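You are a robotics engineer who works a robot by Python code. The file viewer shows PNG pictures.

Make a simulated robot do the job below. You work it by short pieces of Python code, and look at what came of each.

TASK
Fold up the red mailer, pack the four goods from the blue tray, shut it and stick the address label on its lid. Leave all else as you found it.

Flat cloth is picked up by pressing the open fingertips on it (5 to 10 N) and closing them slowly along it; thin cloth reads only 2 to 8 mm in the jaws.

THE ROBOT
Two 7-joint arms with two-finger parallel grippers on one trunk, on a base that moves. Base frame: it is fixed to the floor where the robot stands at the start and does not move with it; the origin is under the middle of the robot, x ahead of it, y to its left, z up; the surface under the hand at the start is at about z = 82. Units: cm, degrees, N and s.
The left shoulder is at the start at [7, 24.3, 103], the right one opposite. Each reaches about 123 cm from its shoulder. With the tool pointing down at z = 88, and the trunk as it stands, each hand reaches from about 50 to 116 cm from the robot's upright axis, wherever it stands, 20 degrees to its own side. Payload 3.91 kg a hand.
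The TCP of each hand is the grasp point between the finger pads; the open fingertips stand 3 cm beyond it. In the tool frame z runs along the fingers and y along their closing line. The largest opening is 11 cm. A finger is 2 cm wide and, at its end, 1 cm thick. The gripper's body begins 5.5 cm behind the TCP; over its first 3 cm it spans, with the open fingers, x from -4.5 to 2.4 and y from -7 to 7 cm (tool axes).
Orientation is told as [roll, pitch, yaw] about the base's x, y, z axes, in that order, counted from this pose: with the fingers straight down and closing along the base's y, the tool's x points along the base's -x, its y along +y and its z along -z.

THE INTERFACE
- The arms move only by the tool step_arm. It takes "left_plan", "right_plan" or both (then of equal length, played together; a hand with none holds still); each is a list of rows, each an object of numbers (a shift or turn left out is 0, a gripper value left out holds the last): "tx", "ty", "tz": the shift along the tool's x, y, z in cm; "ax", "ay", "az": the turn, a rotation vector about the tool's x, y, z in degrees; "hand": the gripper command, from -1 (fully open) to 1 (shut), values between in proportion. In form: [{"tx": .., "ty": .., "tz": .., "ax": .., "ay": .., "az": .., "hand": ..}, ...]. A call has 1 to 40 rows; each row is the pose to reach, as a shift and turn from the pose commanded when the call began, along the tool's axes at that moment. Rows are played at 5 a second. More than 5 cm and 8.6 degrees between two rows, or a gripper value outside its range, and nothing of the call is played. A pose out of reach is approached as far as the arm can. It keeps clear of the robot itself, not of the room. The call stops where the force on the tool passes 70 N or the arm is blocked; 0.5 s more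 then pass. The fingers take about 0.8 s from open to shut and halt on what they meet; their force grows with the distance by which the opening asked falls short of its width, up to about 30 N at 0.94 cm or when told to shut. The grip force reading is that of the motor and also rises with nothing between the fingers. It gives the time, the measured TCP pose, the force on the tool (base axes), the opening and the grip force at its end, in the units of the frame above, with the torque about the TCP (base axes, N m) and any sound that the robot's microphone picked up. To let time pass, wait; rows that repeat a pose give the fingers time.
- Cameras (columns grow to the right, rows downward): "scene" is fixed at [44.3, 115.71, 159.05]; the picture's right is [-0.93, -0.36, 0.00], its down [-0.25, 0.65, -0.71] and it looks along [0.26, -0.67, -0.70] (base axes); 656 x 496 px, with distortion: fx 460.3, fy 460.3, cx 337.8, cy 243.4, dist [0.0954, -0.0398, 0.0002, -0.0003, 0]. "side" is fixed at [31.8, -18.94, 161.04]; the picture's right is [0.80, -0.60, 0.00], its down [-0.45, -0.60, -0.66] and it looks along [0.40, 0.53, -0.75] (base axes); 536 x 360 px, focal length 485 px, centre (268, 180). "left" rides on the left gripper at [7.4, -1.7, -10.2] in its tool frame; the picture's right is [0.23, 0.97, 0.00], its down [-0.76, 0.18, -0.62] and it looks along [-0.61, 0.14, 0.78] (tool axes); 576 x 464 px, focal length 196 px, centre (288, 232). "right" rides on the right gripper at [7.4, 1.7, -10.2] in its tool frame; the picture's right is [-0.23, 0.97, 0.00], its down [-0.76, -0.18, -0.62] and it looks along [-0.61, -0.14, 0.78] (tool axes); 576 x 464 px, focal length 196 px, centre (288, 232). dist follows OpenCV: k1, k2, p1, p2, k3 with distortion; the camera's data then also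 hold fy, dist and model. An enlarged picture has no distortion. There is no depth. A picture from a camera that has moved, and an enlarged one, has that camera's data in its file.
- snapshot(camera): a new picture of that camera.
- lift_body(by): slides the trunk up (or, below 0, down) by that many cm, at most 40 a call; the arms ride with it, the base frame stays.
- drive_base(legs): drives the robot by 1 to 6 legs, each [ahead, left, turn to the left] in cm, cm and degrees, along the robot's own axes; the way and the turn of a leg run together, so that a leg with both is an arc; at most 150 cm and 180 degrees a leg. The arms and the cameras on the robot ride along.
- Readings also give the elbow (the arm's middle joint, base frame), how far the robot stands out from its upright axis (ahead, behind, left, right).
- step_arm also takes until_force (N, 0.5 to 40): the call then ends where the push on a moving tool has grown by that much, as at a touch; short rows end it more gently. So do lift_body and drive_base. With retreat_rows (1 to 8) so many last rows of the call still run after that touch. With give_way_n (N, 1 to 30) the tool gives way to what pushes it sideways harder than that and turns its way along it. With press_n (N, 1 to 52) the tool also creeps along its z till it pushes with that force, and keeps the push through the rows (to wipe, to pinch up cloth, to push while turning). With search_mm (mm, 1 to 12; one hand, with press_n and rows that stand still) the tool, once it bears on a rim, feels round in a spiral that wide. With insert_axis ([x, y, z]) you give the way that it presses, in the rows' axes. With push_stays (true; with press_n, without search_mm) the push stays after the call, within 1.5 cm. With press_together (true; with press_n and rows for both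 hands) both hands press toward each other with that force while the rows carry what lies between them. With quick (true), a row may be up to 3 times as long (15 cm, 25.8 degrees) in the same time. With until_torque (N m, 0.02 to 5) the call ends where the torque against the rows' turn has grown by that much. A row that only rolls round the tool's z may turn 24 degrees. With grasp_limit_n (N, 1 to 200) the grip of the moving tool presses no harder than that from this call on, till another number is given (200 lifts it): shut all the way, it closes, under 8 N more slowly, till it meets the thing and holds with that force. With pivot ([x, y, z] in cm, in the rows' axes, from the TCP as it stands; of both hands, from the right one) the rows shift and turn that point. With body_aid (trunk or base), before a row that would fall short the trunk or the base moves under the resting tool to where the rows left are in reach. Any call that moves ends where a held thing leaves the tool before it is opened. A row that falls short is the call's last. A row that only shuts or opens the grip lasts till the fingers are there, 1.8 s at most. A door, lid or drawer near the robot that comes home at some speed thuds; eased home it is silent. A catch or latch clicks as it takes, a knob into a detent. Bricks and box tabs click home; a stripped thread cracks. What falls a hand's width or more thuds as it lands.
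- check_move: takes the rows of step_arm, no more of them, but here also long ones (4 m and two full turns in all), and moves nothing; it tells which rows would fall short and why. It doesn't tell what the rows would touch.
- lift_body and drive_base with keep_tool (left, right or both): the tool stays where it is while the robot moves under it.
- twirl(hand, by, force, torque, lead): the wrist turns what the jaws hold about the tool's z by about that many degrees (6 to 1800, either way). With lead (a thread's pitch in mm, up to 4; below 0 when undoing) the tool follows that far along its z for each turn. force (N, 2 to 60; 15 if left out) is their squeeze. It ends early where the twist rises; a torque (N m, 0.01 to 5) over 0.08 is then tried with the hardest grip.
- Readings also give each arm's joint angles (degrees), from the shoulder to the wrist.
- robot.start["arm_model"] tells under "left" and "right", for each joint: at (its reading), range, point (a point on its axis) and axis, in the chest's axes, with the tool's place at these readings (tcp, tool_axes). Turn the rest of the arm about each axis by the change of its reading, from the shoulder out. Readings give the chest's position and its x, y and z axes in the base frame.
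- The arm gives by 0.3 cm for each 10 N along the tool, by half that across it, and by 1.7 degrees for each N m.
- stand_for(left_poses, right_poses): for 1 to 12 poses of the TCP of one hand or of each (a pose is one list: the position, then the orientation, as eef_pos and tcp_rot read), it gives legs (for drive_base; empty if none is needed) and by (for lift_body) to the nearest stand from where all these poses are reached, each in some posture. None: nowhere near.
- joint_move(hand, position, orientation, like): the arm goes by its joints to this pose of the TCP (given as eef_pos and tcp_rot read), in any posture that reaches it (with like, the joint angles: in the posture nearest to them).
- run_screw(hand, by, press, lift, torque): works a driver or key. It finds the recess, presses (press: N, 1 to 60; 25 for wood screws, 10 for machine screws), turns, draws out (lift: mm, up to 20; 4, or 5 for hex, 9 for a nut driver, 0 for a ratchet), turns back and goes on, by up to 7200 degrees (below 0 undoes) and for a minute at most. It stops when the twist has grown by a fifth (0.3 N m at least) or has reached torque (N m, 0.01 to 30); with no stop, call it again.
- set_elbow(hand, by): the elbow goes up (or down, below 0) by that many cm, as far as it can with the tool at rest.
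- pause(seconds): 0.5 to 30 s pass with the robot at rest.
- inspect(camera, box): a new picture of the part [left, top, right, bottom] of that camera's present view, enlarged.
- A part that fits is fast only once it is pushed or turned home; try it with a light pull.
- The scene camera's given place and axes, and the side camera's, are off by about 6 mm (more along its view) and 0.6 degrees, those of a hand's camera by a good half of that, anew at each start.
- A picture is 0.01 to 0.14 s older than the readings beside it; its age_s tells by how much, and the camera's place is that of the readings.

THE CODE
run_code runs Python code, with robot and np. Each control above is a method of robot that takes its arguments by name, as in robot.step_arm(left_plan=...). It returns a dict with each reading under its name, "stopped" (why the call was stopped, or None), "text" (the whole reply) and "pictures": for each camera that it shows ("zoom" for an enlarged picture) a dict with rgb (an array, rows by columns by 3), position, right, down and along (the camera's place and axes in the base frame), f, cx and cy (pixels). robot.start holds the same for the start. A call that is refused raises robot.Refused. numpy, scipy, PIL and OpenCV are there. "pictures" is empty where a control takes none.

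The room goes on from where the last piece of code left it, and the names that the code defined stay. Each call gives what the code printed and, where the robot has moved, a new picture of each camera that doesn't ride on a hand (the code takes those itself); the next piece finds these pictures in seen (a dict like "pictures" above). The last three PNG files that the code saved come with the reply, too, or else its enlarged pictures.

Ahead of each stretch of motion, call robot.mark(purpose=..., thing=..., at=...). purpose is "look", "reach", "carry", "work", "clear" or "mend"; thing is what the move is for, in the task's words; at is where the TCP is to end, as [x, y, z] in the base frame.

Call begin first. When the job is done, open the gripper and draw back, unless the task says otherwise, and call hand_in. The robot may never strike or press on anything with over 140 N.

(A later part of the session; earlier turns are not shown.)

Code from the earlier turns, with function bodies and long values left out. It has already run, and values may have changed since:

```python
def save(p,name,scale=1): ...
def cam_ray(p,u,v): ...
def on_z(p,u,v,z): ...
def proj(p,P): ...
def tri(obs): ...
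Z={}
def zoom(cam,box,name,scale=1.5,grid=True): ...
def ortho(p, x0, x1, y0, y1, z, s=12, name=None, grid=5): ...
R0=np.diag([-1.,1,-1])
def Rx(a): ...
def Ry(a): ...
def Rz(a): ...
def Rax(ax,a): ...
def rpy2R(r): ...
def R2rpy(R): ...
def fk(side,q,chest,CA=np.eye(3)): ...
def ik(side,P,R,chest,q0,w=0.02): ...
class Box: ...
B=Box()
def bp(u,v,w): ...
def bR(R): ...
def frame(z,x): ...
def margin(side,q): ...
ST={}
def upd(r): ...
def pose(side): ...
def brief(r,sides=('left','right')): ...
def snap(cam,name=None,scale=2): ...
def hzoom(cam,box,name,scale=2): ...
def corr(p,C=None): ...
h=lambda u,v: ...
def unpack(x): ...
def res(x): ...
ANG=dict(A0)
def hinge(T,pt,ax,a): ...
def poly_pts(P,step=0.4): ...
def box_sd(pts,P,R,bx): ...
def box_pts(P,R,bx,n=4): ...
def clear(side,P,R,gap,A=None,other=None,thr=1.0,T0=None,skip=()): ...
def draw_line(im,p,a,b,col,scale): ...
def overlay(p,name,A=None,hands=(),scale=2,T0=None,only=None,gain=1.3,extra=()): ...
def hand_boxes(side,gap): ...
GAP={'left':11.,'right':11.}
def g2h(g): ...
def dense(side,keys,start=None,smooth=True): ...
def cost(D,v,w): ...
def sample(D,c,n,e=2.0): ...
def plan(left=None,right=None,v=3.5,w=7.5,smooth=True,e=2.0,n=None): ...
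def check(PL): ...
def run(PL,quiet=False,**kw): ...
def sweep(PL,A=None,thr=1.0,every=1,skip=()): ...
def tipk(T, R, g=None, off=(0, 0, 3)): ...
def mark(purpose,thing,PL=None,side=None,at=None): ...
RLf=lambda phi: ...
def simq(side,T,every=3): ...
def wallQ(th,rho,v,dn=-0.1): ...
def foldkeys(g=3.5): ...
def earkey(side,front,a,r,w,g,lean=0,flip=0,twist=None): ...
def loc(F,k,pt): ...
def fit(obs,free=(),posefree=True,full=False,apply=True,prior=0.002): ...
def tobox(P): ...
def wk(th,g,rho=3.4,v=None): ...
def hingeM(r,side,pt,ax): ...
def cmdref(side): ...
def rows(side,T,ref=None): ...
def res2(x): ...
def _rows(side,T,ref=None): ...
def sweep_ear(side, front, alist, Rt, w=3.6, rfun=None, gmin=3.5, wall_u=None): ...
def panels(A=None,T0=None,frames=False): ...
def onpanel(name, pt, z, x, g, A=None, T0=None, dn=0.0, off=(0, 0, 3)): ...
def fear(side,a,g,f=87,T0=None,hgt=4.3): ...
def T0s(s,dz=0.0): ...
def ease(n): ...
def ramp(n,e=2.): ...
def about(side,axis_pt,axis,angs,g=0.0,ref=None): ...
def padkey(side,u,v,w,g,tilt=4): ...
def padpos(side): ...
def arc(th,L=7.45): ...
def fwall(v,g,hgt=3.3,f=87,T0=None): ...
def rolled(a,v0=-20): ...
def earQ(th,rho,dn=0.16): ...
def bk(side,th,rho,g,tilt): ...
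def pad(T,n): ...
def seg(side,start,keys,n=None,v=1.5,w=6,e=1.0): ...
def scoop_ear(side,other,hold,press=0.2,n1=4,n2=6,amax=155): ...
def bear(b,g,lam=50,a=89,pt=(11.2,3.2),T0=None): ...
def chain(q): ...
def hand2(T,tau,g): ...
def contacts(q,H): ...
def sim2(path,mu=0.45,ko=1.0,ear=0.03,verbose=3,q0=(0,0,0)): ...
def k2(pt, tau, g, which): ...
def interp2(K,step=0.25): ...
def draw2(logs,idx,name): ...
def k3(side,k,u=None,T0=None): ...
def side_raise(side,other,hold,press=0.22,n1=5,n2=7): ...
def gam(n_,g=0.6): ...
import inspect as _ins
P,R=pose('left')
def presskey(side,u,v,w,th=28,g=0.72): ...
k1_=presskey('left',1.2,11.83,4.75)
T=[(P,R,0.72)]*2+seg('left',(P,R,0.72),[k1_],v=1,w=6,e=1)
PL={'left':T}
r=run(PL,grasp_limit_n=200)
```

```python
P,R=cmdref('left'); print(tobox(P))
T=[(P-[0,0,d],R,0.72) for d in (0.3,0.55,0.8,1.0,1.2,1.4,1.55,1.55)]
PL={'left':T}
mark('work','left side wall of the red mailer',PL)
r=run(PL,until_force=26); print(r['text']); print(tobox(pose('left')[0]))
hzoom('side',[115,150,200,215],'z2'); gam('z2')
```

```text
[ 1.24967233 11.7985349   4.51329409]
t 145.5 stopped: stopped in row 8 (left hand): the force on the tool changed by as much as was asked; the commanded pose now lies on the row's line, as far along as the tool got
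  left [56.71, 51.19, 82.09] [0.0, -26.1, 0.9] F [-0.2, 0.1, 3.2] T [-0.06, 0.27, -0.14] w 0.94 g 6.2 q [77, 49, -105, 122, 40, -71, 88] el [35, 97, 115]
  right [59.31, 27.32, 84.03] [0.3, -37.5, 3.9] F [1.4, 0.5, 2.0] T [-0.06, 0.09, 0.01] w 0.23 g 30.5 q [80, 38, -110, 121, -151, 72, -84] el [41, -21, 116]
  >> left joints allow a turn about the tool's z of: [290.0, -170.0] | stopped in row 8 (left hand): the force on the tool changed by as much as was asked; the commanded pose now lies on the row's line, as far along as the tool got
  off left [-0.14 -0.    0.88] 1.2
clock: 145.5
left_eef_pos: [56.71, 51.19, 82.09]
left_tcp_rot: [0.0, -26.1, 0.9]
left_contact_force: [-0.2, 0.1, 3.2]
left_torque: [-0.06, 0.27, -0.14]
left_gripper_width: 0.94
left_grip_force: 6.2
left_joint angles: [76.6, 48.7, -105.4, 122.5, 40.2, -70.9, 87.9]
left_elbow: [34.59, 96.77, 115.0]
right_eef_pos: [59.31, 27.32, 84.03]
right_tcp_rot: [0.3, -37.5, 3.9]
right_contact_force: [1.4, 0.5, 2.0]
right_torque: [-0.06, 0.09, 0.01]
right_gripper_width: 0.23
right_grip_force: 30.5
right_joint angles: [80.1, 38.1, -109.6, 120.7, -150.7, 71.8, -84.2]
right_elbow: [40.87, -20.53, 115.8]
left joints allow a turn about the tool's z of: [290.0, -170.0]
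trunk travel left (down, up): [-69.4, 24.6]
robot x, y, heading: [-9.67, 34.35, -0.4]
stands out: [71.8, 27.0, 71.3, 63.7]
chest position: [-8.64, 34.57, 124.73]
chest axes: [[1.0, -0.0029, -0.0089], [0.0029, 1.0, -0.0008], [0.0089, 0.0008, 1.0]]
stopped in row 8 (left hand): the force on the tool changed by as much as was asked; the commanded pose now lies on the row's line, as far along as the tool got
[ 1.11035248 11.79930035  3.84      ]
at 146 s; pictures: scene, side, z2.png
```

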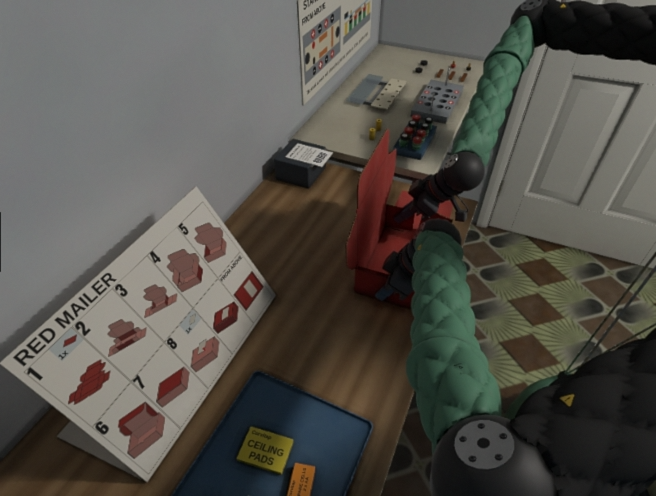

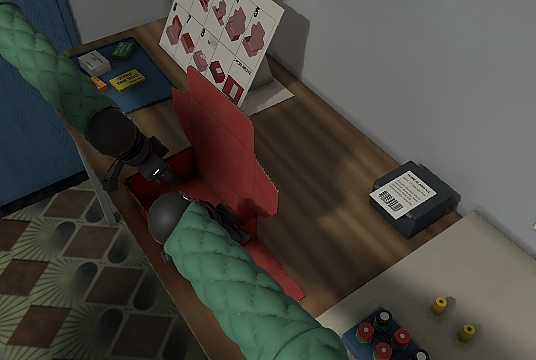

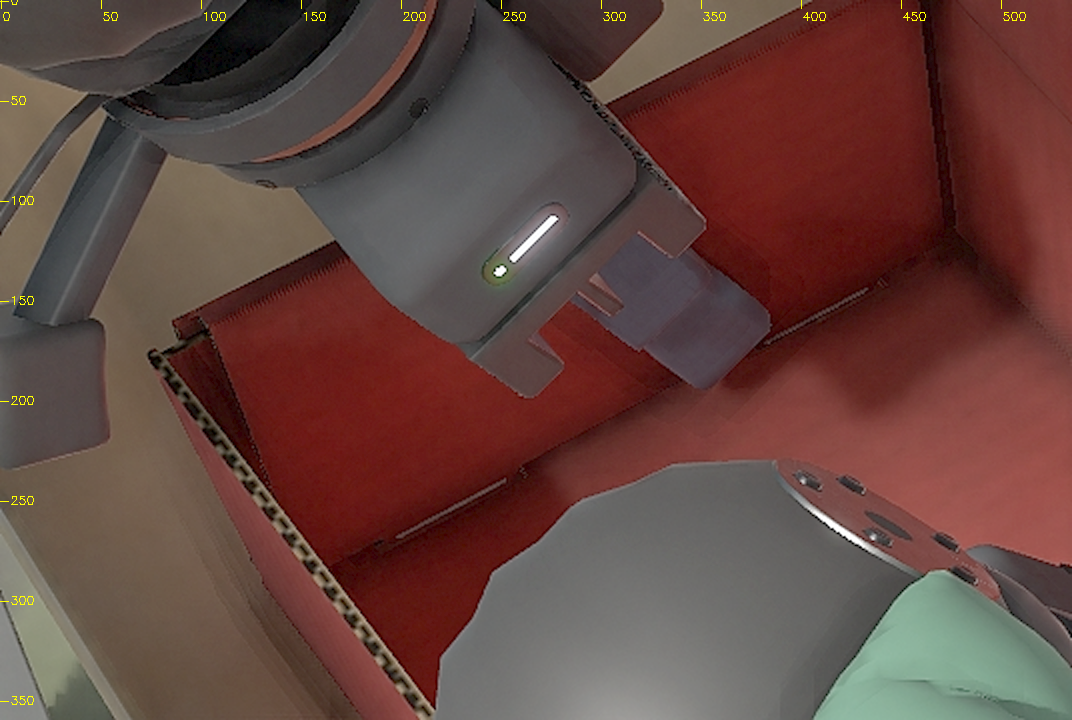

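```python
print(list(Z.keys()))
hzoom('side',[143,186,161,202],'z1'); gam('z1')
p=snap('right','a3'); gam('a3')
p=snap('left','a2'); gam('a2')
```

```text
['s1', 'c1', 'c2', 'sall', 'c3', 's2', 's3', 's4', 'l4', 'c4', 'l1', 'r1', 's5', 'r2', 'r3', 'l2', 'c5', 'l3', 'r4', 'c6', 's6', 'c7', 'r5', 's7', 'l5', 's8', 'l6', 'r6', 'l7', 'r7', 's9', 'c9', 'l8', 's10', 'l9', 's11', 's12', 'c10', 'r8', 'l10', 'r9', 's13', 'l11', 'r10', 's14', 'l12', 'r11', 's15', 'l13', 'r12', 'l14', 'r13', 'l15', 'r14', 'l16', 's16', 'l17', 's17', 'l18', 'r15', 's18', 'r16', 'r17', 'r18', 'l19', 'c11', 'r19', 'l20', 'c12', 'l21', 's19', 'c13', 'l22', 's20', 'c14', 'r20', 'l23', 's21', 'c15', 'l24', 's22', 's23', 'l25', 'l26', 'l27', 's24', 'a0', 'a1', 'a2', 'z1', 'z2']
at 146 s; pictures: z1.png, a3.png, a2.png
```

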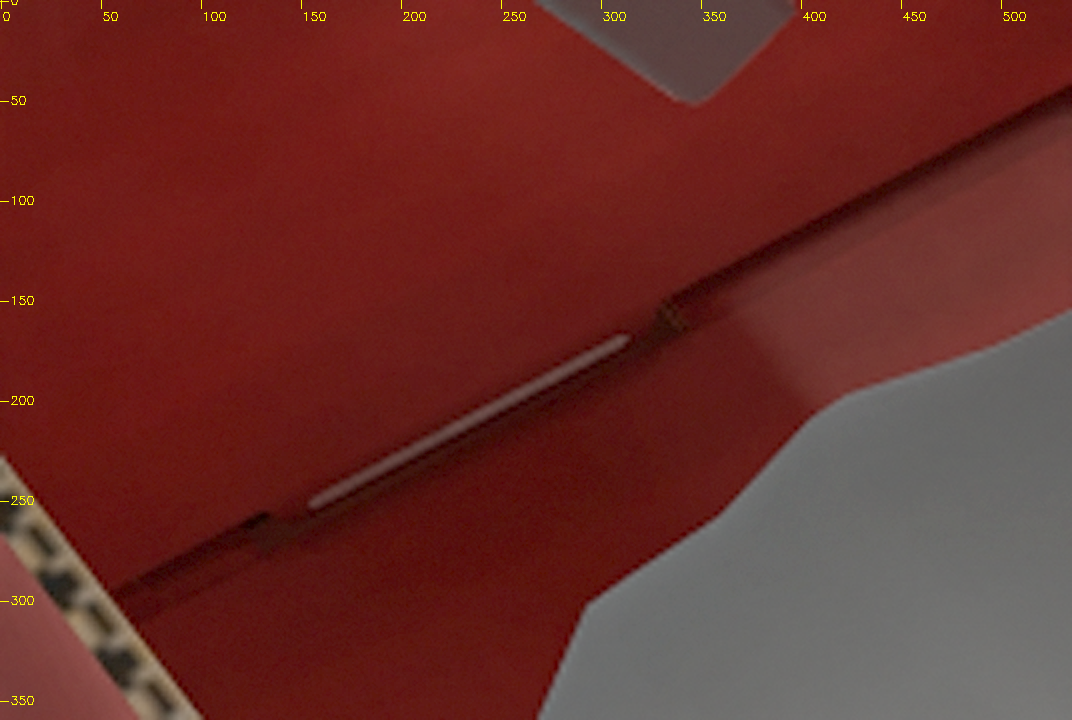

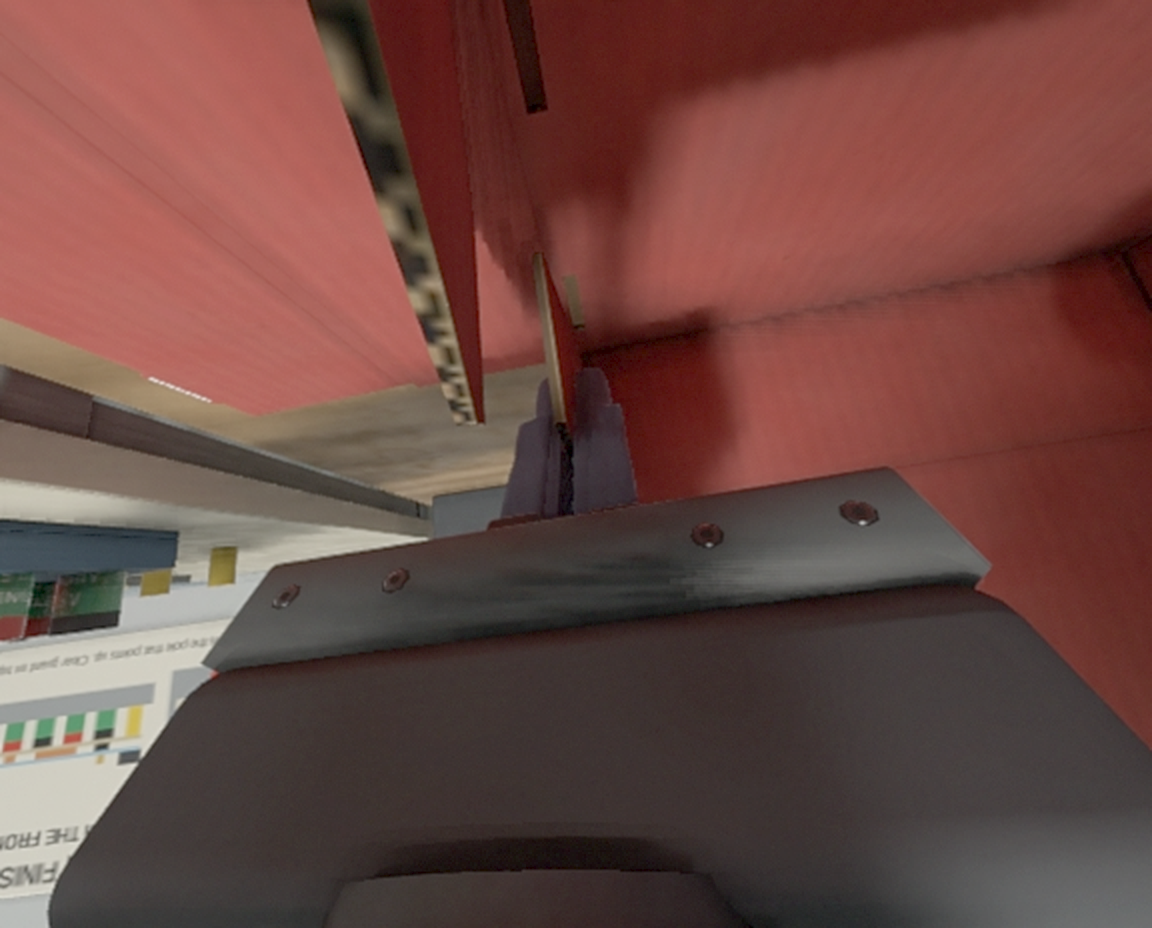

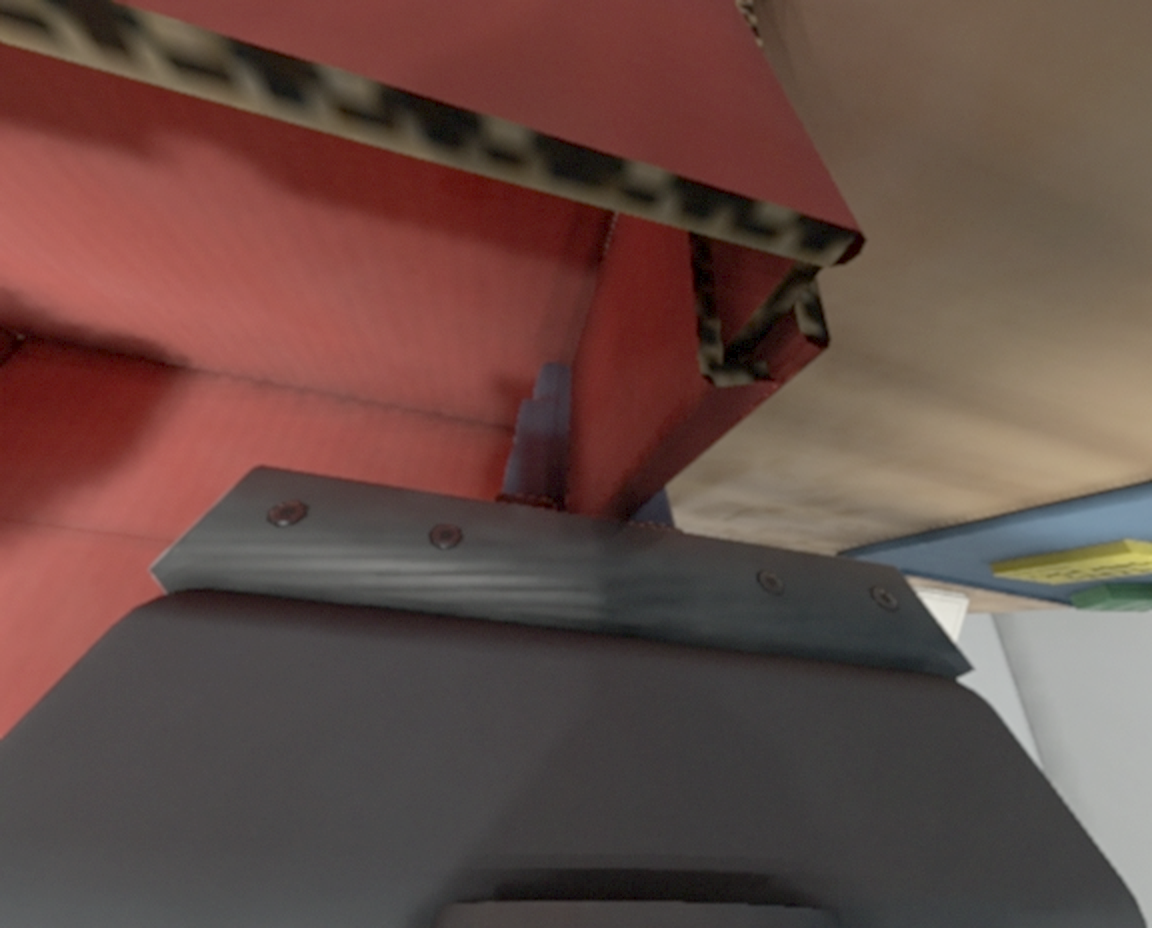

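```python
hzoom('left',[280,95,440,215],'z1'); gam('z1')
hzoom('right',[55,165,135,225],'z3'); 
hzoom('right',[235,0,305,70],'z4'); gam('z4')
```

```text
at 146 s; pictures: z1.png, z3.png, z4.png
```

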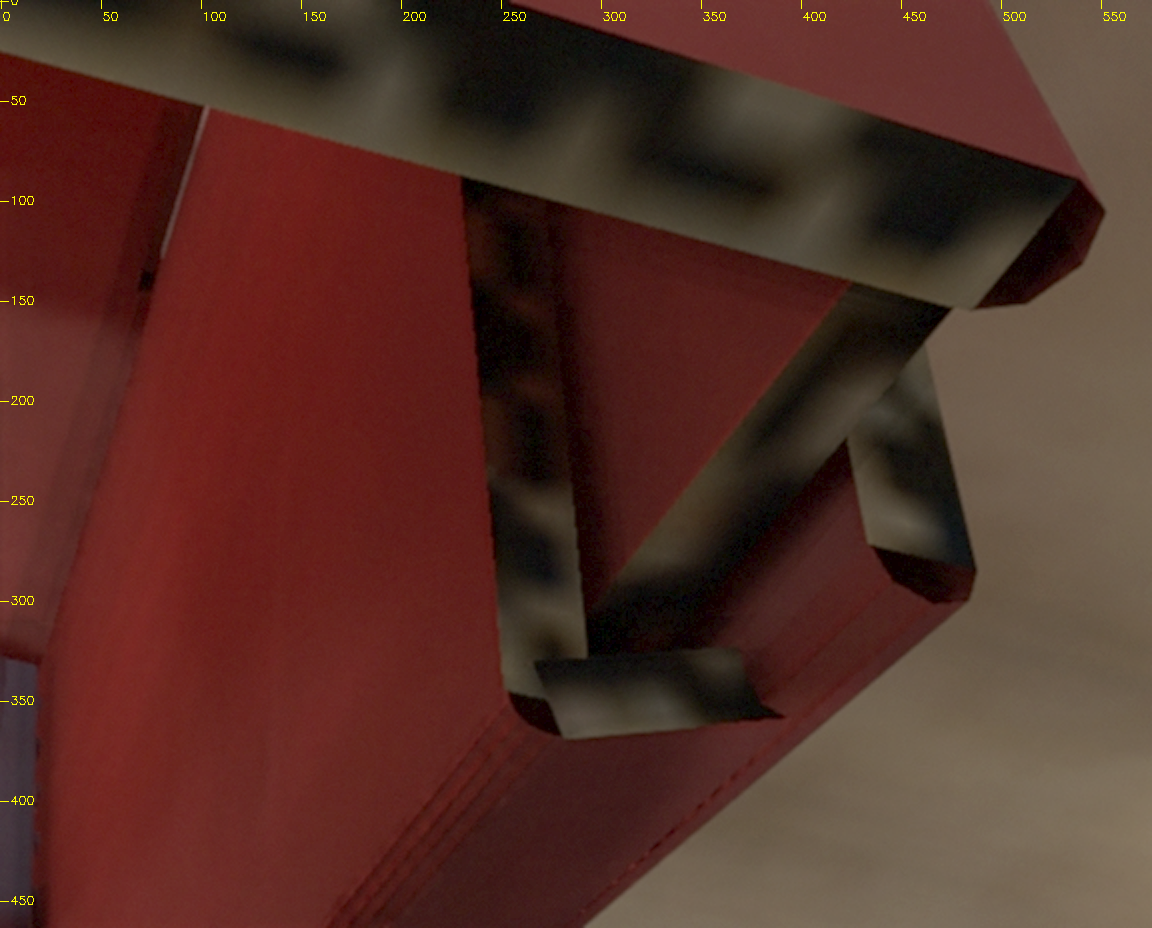

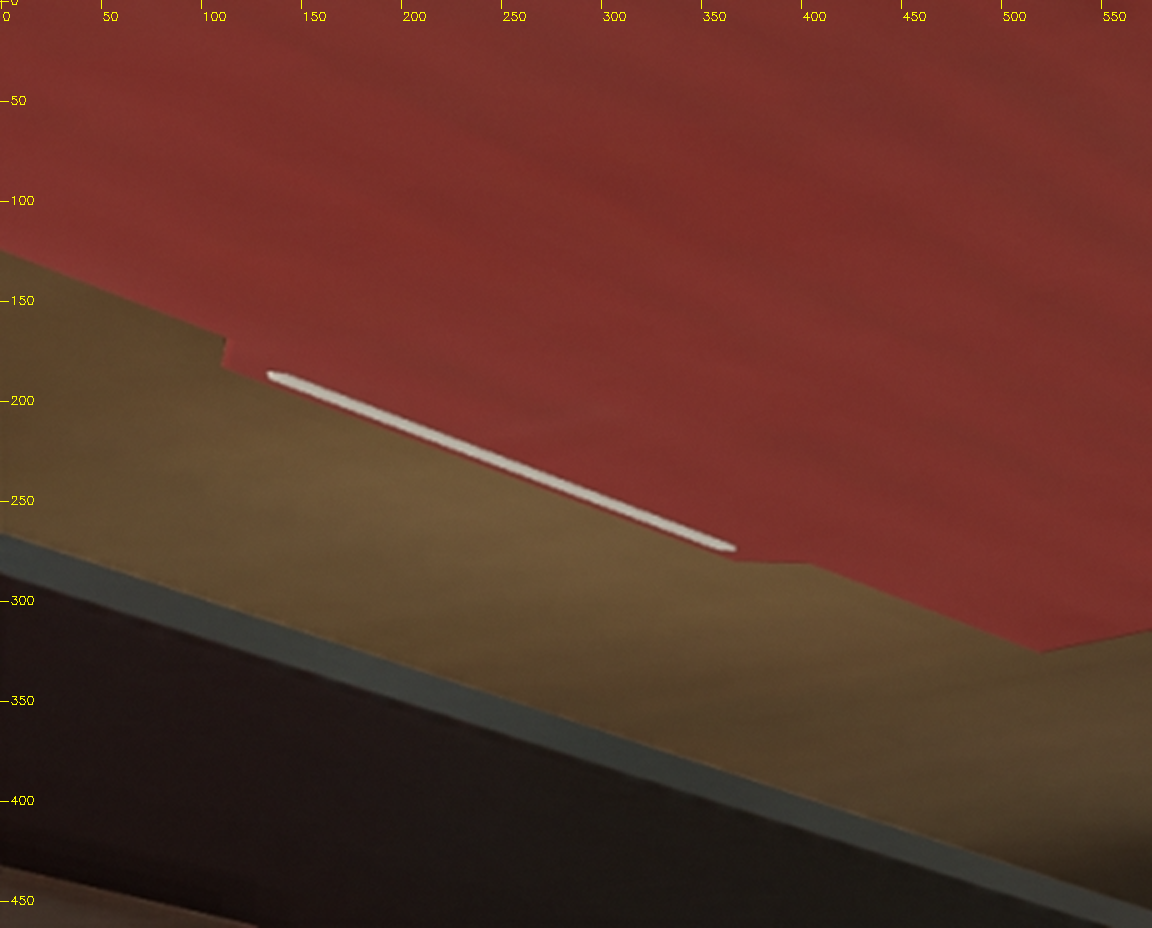

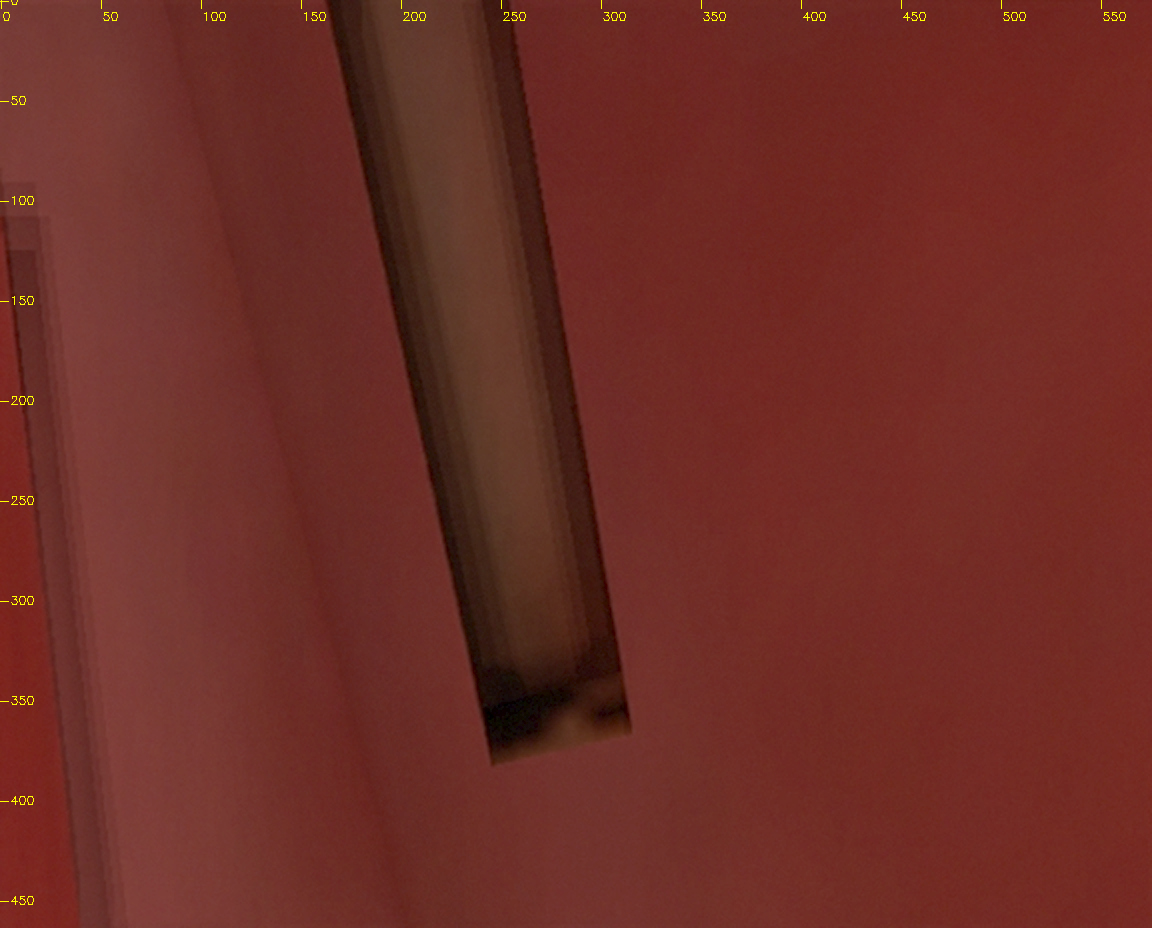

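```python
def onplane(name,u_,v_,axis,val):
    q=corr(Z[name]); o,d=cam_ray(q,*h(u_,v_)); ob=tobox(o); db=Rz(-B.yaw)@d
    return ob+db*(val-ob[axis])/db[axis]
print('cam',tobox(corr(Z['z1'])['position']).round(2))
for nm_,(a_,b_),uu in [('spine bot in',(533,662),-7.55),('spine top in',(563,738),-7.55),('spine top out',(783,716),-7.55),('spine bot out',(738,649),-7.55),('inner top inface',(507,692),-7.55),('inner inface low',(462,178),-7.5),('inner outface low',(548,200),-7.5),('outer top in',(868,546),-8.02),('outer top out',(976,568),-8.02)]:
    print(nm_,onplane('z1',a_,b_,0,uu).round(2))
print('slot far end inner corner',onplane('z1',137,285,2,0).round(2),'wall bottom',onplane('z1',157,275,2,0).round(2),onplane('z1',40,660,2,0).round(2))
print('fwall top inner corner',onplane('z1',975,308,2,7.25).round(2),'outer',onplane('z1',1075,178,2,7.22).round(2))
print('right slot',[onplane('z4',a_,b_,2,0).round(2) for a_,b_ in [(492,765),(631,733),(328,0),(512,20),(395,900),(175,20)]])
print('right tab',[onplane('z3',a_,b_,2,0).round(2) for a_,b_ in [(226,338),(222,367),(268,375),(735,549),(737,561),(812,564),(1043,653)]])
```

```text
cam [-9.17 10.4   9.72]
spine bot in [-7.55 11.32  8.18]
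spine top in [-7.55 11.36  8.32]
spine top out [-7.55 11.75  8.18]
spine bot out [-7.55 11.68  8.06]
inner top inface [-7.55 11.27  8.25]
inner inface low [-7.5  11.25  6.94]
inner outface low [-7.5  11.43  6.93]
outer top in [-8.02 11.51  8.32]
outer top out [-8.02 11.67  8.32]
slot far end inner corner [-1.96 11.38  0.  ] wall bottom [-2.09 11.51  0.  ] [ 2.51 11.44  0.  ]
fwall top inner corner [-7.7  12.16  7.25] outer [-7.93 12.15  7.22]
right slot [array([ -2.41, -11.62,   0.  ]), array([ -2.4 , -11.15,   0.  ]), array([ -4.23, -11.58,   0.  ]), array([ -4.1 , -11.12,   0.  ]), array([ -2.09, -12.04,   0.  ]), array([ -4.27, -11.98,   0.  ])]
right tab [array([  2.82, -28.33,   0.  ]), array([  3.03, -28.64,   0.  ]), array([  3.17, -28.54,   0.  ]), array([  5.63, -28.5 ,   0.  ]), array([  5.76, -28.64,   0.  ]), array([  5.96, -28.33,   0.  ]), array([  7.57, -28.33,   0.  ])]
at 146 s; pictures: none, as the robot has not moved
```

```python
P,R=cmdref('left')
R2=bR(Ry(-28.5)@R0)
T=seg('left',(P,R,0.72),[(P-[0,0,1.2],R2,0.72)],n=4,e=1); T=T+[T[-1]]
PL={'left':T}
mark('work','left side wall of the red mailer',PL)
r=run(PL); print(tobox(pose('left')[0]))
hzoom('left',[280,95,440,215],'z1'); gam('z1')
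hzoom('side',[143,186,161,202],'z2'); gam('z2')
```

```text
t 146.6 stopped: None
  left [56.86, 51.13, 81.97] [-0.1, -27.2, 1.3] F [5.5, 2.4, 28.0] T [-0.09, 1.34, -0.24] w 0.97 g 7.8 q [76, 49, -105, 122, 39, -71, 89] el [34, 97, 115]
  right [59.26, 27.31, 84.03] [0.1, -37.4, 3.9] F [2.8, 0.1, 2.0] T [-0.09, 0.09, -0.05] w 0.23 g 29.7 q [80, 38, -110, 120, -151, 72, -84] el [41, -20, 116]
  >> left joints allow a turn about the tool's z of: [290.0, -170.0] | heard: click, click
  off left [ 0.13 -0.06  1.17] 1.3
[ 1.25891857 11.73583292  3.72      ]
at 147 s; pictures: scene, side, z1.png, z2.png
```

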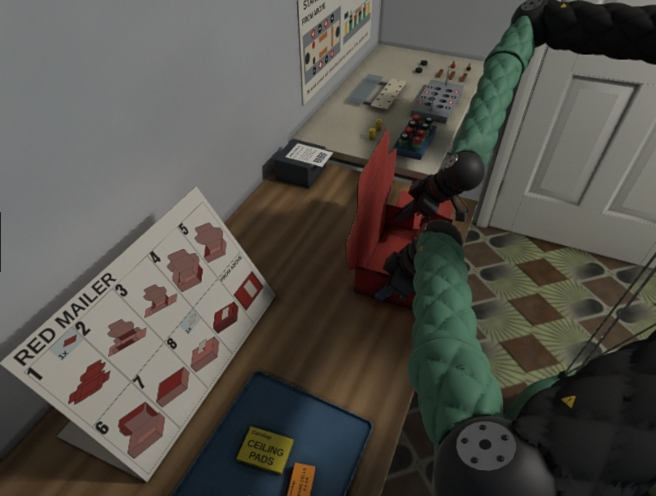

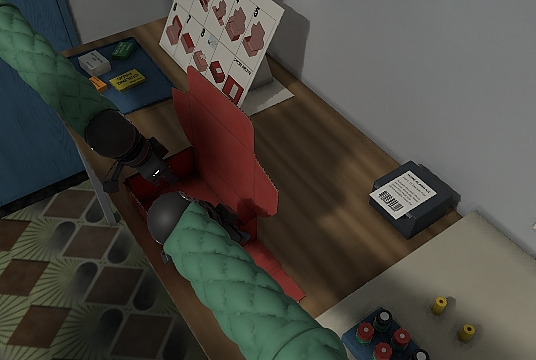

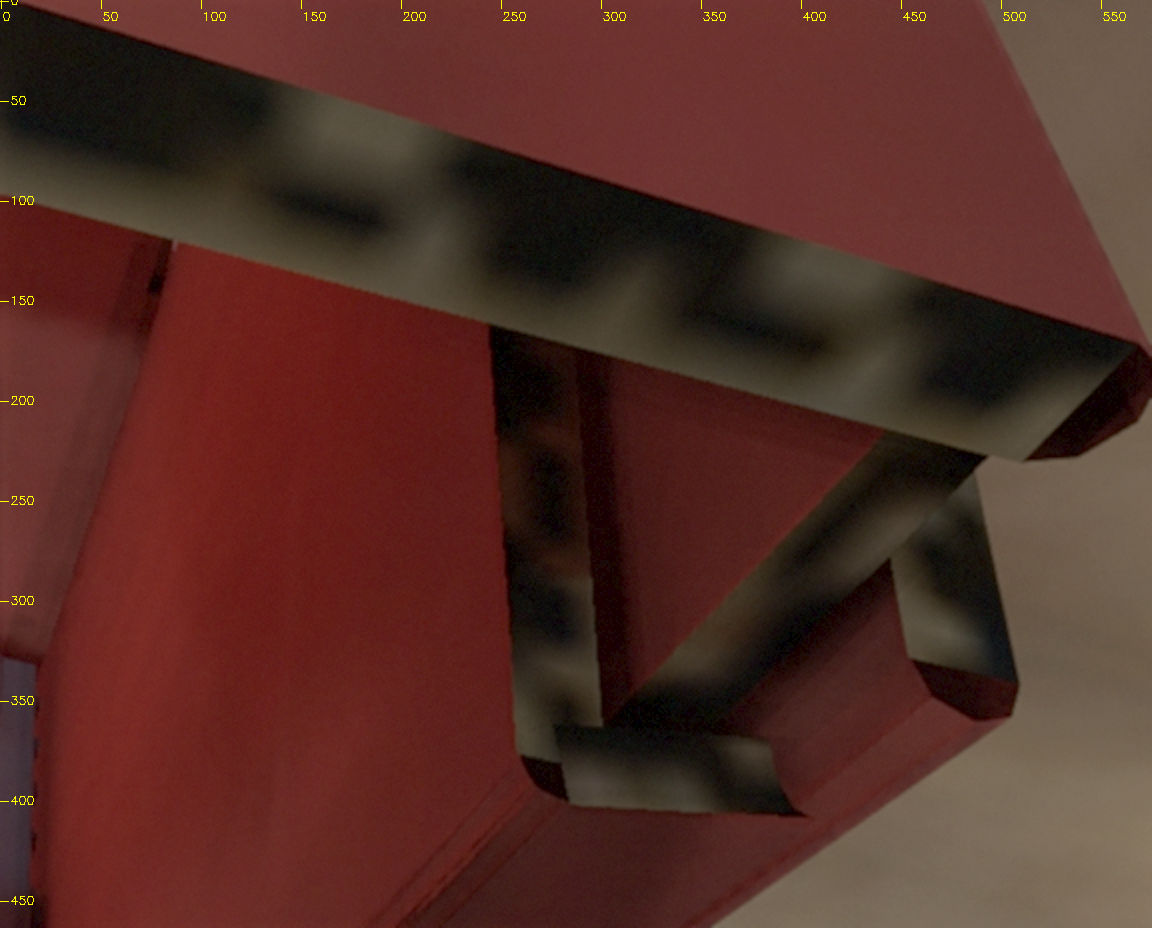

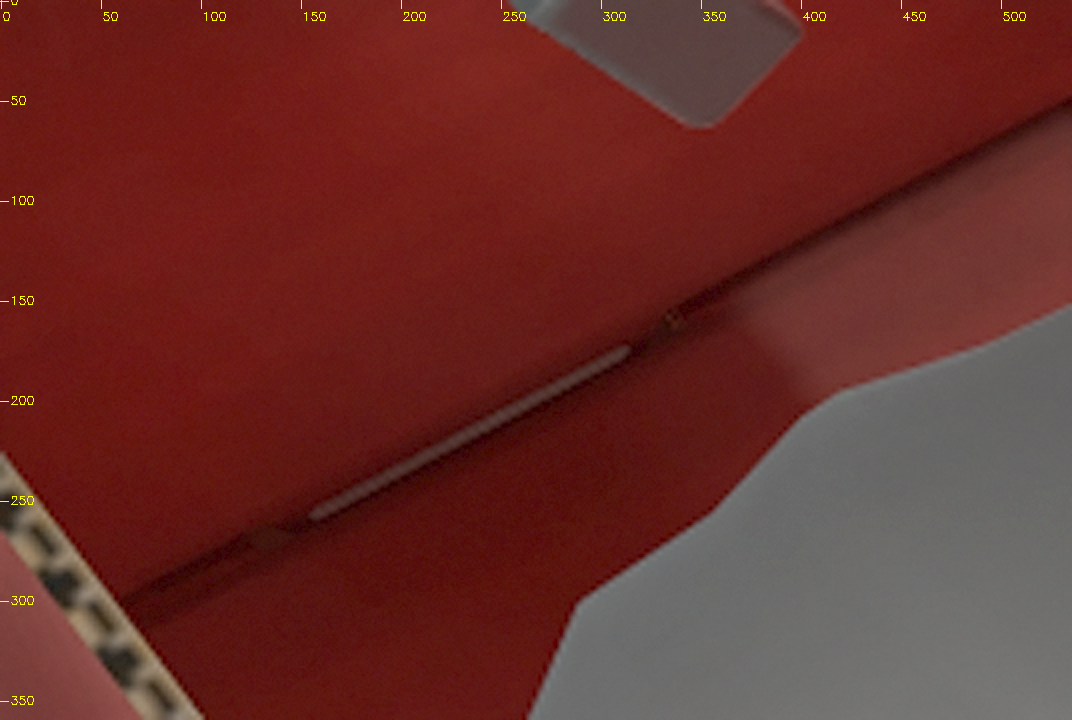

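```python
ANG.update(s1L=90,s2L=90,f=87)
PLh,RLh=pose('left'); print(PLh,R2rpy(RLh))
RLh=bR(Ry(-26.5)@R0); PLh=PLh+[-0.08,0.04,-0.2]
Pr_,Rr_=pose('right')
kR=[(Pr_+[0,0,0.2],Rr_,2.2),(Pr_+[-0.6,0,3.2],Rr_,2.4),(Pr_+[-1.2,-0.6,6.6],bR(Rx(6)@Ry(-28)@R0),2.4)]
TR=seg('right',(Pr_,Rr_,0.0),kR[:1],n=2,e=0)+seg('right',kR[0],kR[1:],v=2.2,w=6,e=1)
TL=pad(seg('left',(*cmdref('left'),0.72),[(PLh,RLh,0.25)],n=3,e=0.5),len(TR))
PL={'left':TL,'right':TR}
sweep({'right':TR},thr=0.5,skip=('eBR',))
check(PL)
mark('clear','right back ear of the red mailer',PL,'right')
r=run(PL)
hzoom('side',[90,50,330,320],'z2'); gam('z2',0.75)
```

```text
[56.86 51.13 81.97] [ -0.1 -27.2   1.3]
7 rows: every row is in reach
t 148.4 stopped: None
  left [56.77, 51.27, 81.96] [0.2, -27.4, 1.4] F [2.1, 0.4, 17.9] T [-0.08, 1.24, -0.03] w 0.93 g 18.0 q [76, 49, -105, 123, 38, -71, 89] el [34, 97, 114]
  right [58.26, 26.7, 90.6] [7.3, -28.2, -1.8] F [-0.1, 0.0, 0.2] T [0.0, 0.01, -0.02] w 2.42 g 0.1 q [84, 42, -104, 124, -134, 69, -88] el [40, -23, 120]
  >> left joints allow a turn about the tool's z of: [290.0, -170.0] | right joints allow a turn about the tool's z of: [310.0, -110.0]
at 148 s; pictures: scene, side, z2.png
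```

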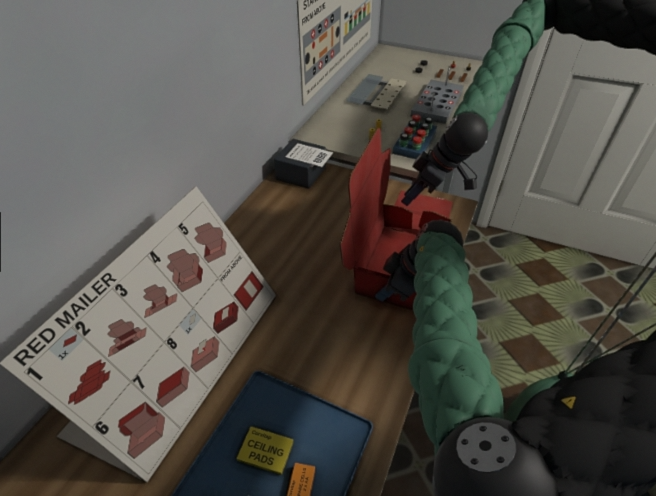

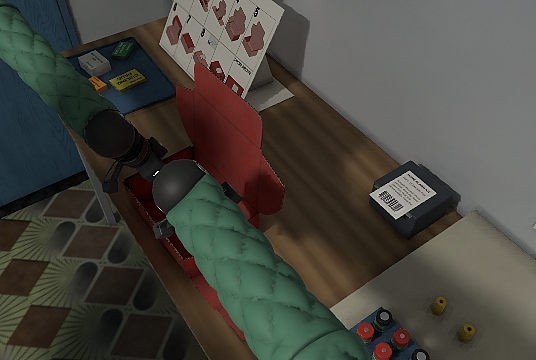

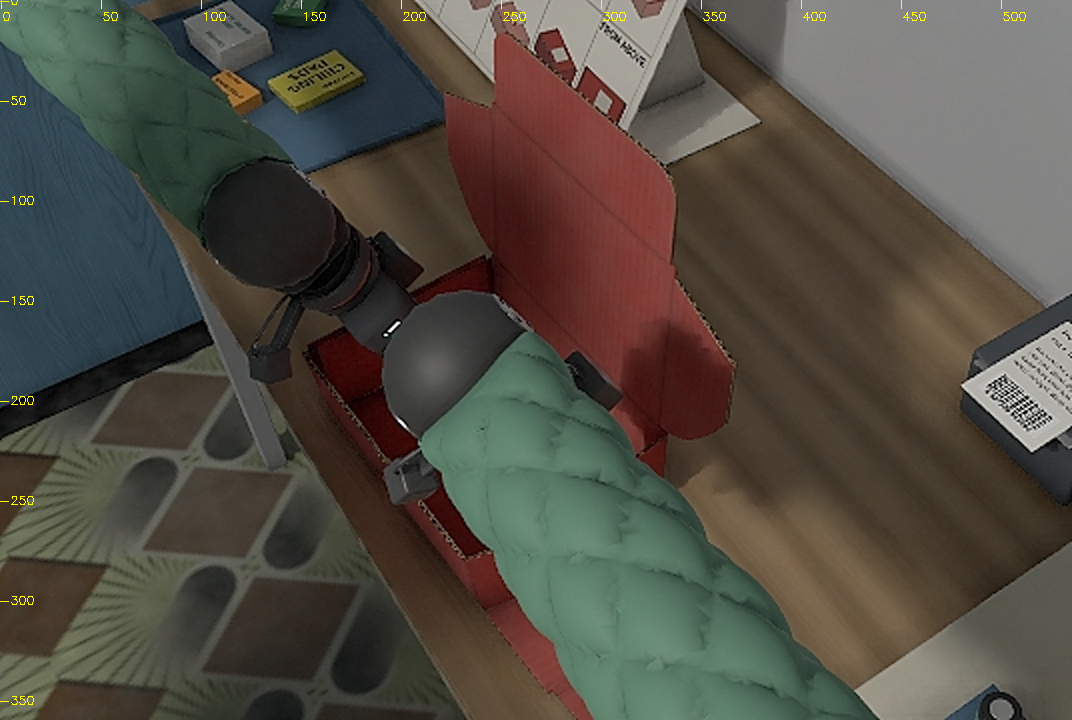

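```python
snap('right','a3'); overlay(Z['a3'],'o1',gain=1.6); overlay(Z['z2'],'o2',gain=1.6)
snap('right','a3'); gam('a3')
```

```text
at 148 s; pictures: o1.png, o2.png, a3.png
```

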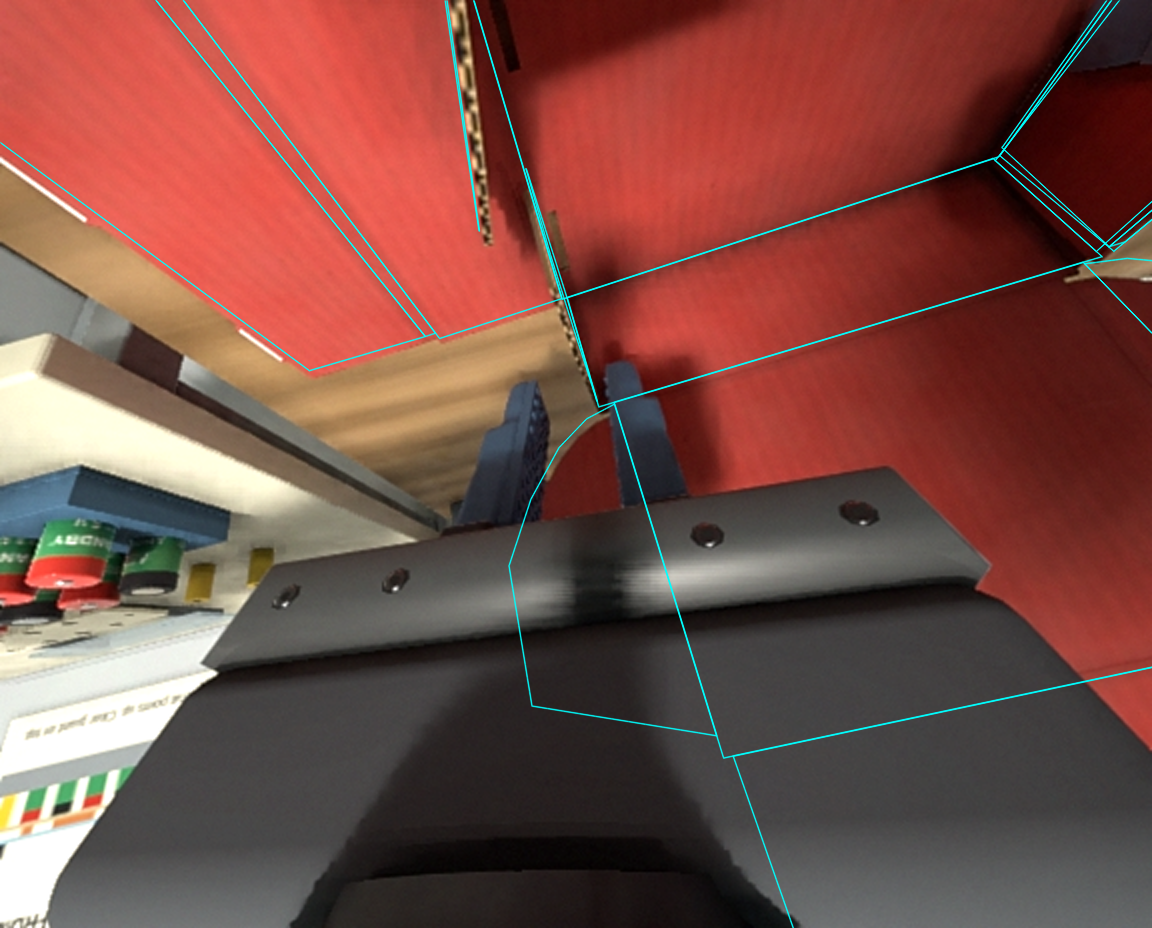

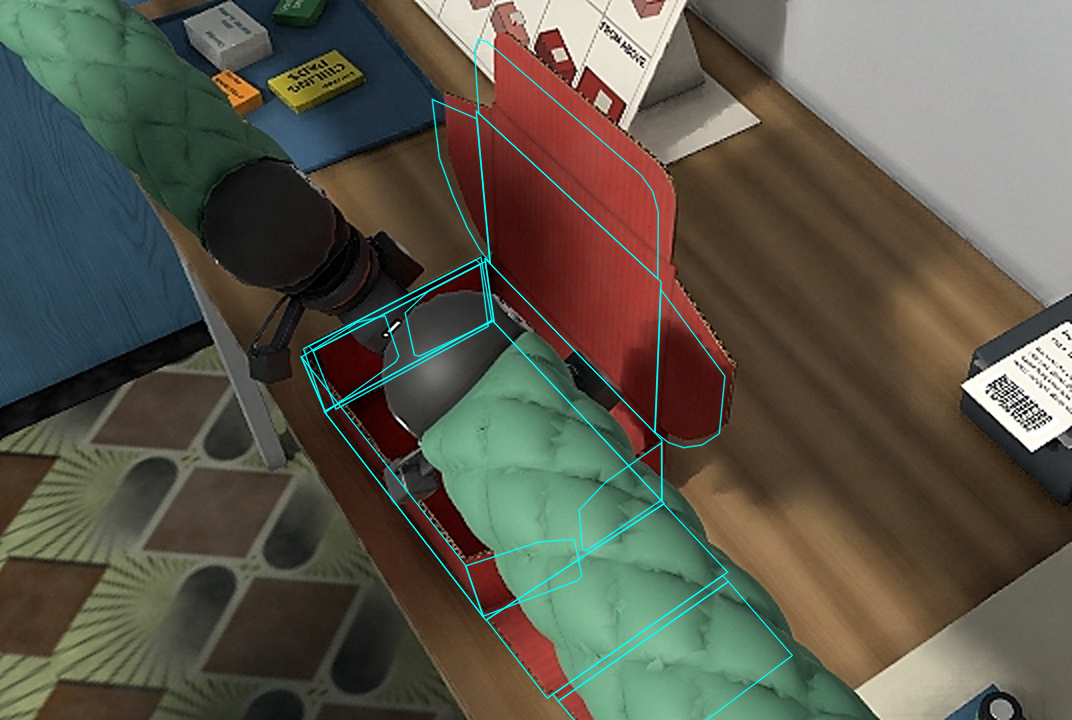

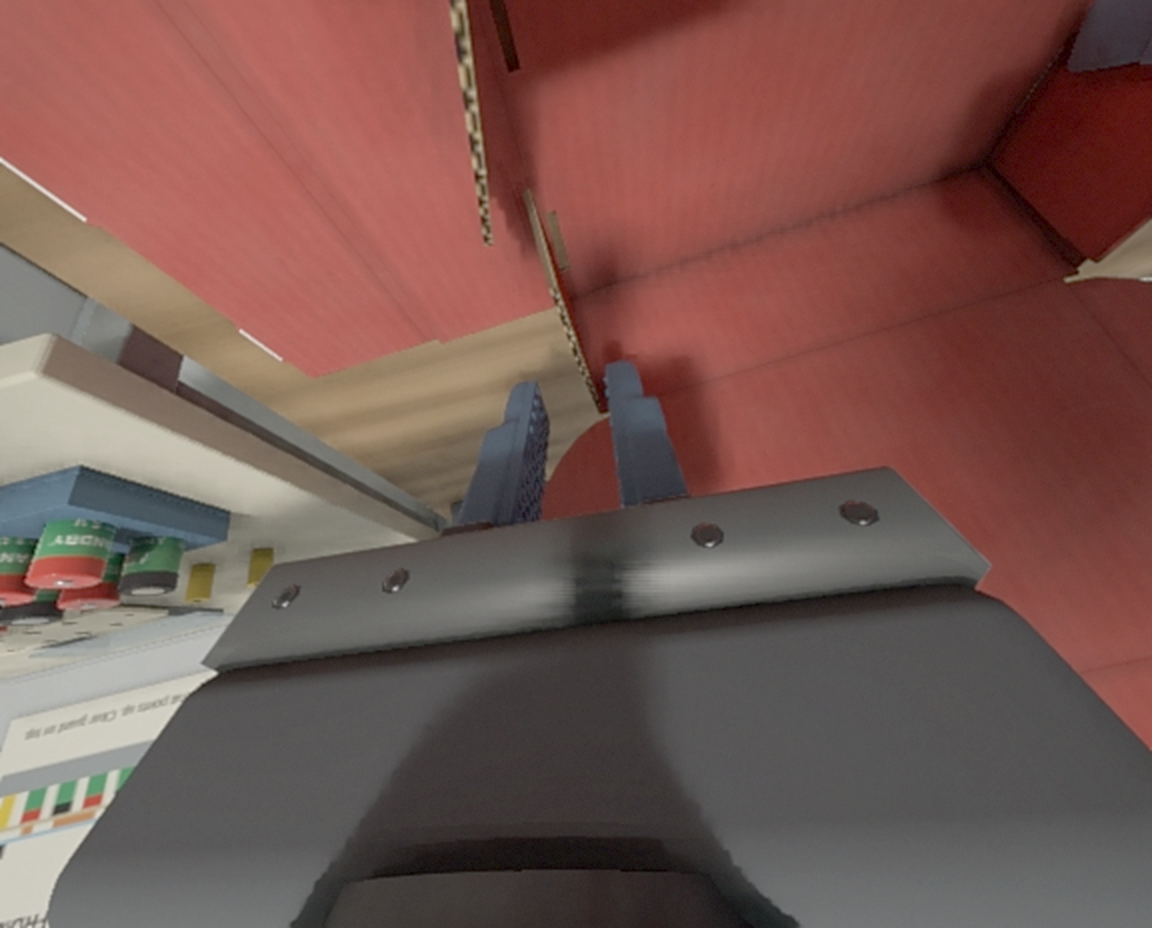

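```python
obs=[('a3',314,377,'s2R',(7.28,-27.88)),('a3',440,343,'oR',(8.02,-19.85)),('a3',601,412,'b',(15.75,-11.85)),
('a3',760,240,'base',(8.07,0),(8.07,1)),('a3',930,185,'base',(8.07,0),(8.07,1)),('a3',900,327,'b',(15.75,0),(15.75,1)),
('z2',470,560,'f',(-15.47,-11.85)),('z2',308,353,'f',(-15.47,11.85)),('z2',494,105,'lid',(31,11.05)),('z2',674,268,'lid',(31,-11.05)),('z2',665,436,'b',(15.75,-11.85)),('z2',549,690,'oR',(-8.02,-19.85)),('z2',489,611,'base',(-8.07,-12.0))]
fit(obs,free=('f','b','lid'))
print(tobox(pose('left')[0]))
# batteries
p=corr(Z['a1']); 
for uv in [(729,657),(769,633),(802,672),(767,700)]: print(on_z(p,*h(*uv),88.3).round(1))
print(on_z(p,*h(755,617),83.5).round(1),on_z(p,*h(685,672),83.5).round(1),on_z(p,*h(630,638),82).round(1),on_z(p,*h(950,420),82).round(1))
```

```text
pose [56.32 39.46 78.25] 1.07  {'f': np.float64(86.6), 'b': np.float64(87.2), 'lid': np.float64(-3.7)} res mm [-0.1 -1.5  2.   0.4 -0.2 -0.4 -1.3 -1.5  1.9  0.2 -0.1 -0.9 -1.3 -1.1
 -1.4  2.   2.7  0.9 -0.4  0.6  1.8 -0.9  1.6]
[ 0.66898827 11.79578131  3.71      ]
[63.5 -1.9 88.3]
[67.5 -2.4 88.3]
[67.2 -6.2 88.3]
[63.4 -6.1 88.3]
[69.9  0.4 83.5] [61.8  0.5 83.5] [60.7  5.9 82. ] [102.3   4.1  82. ]
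at 148 s; pictures: none, as the robot has not moved
```

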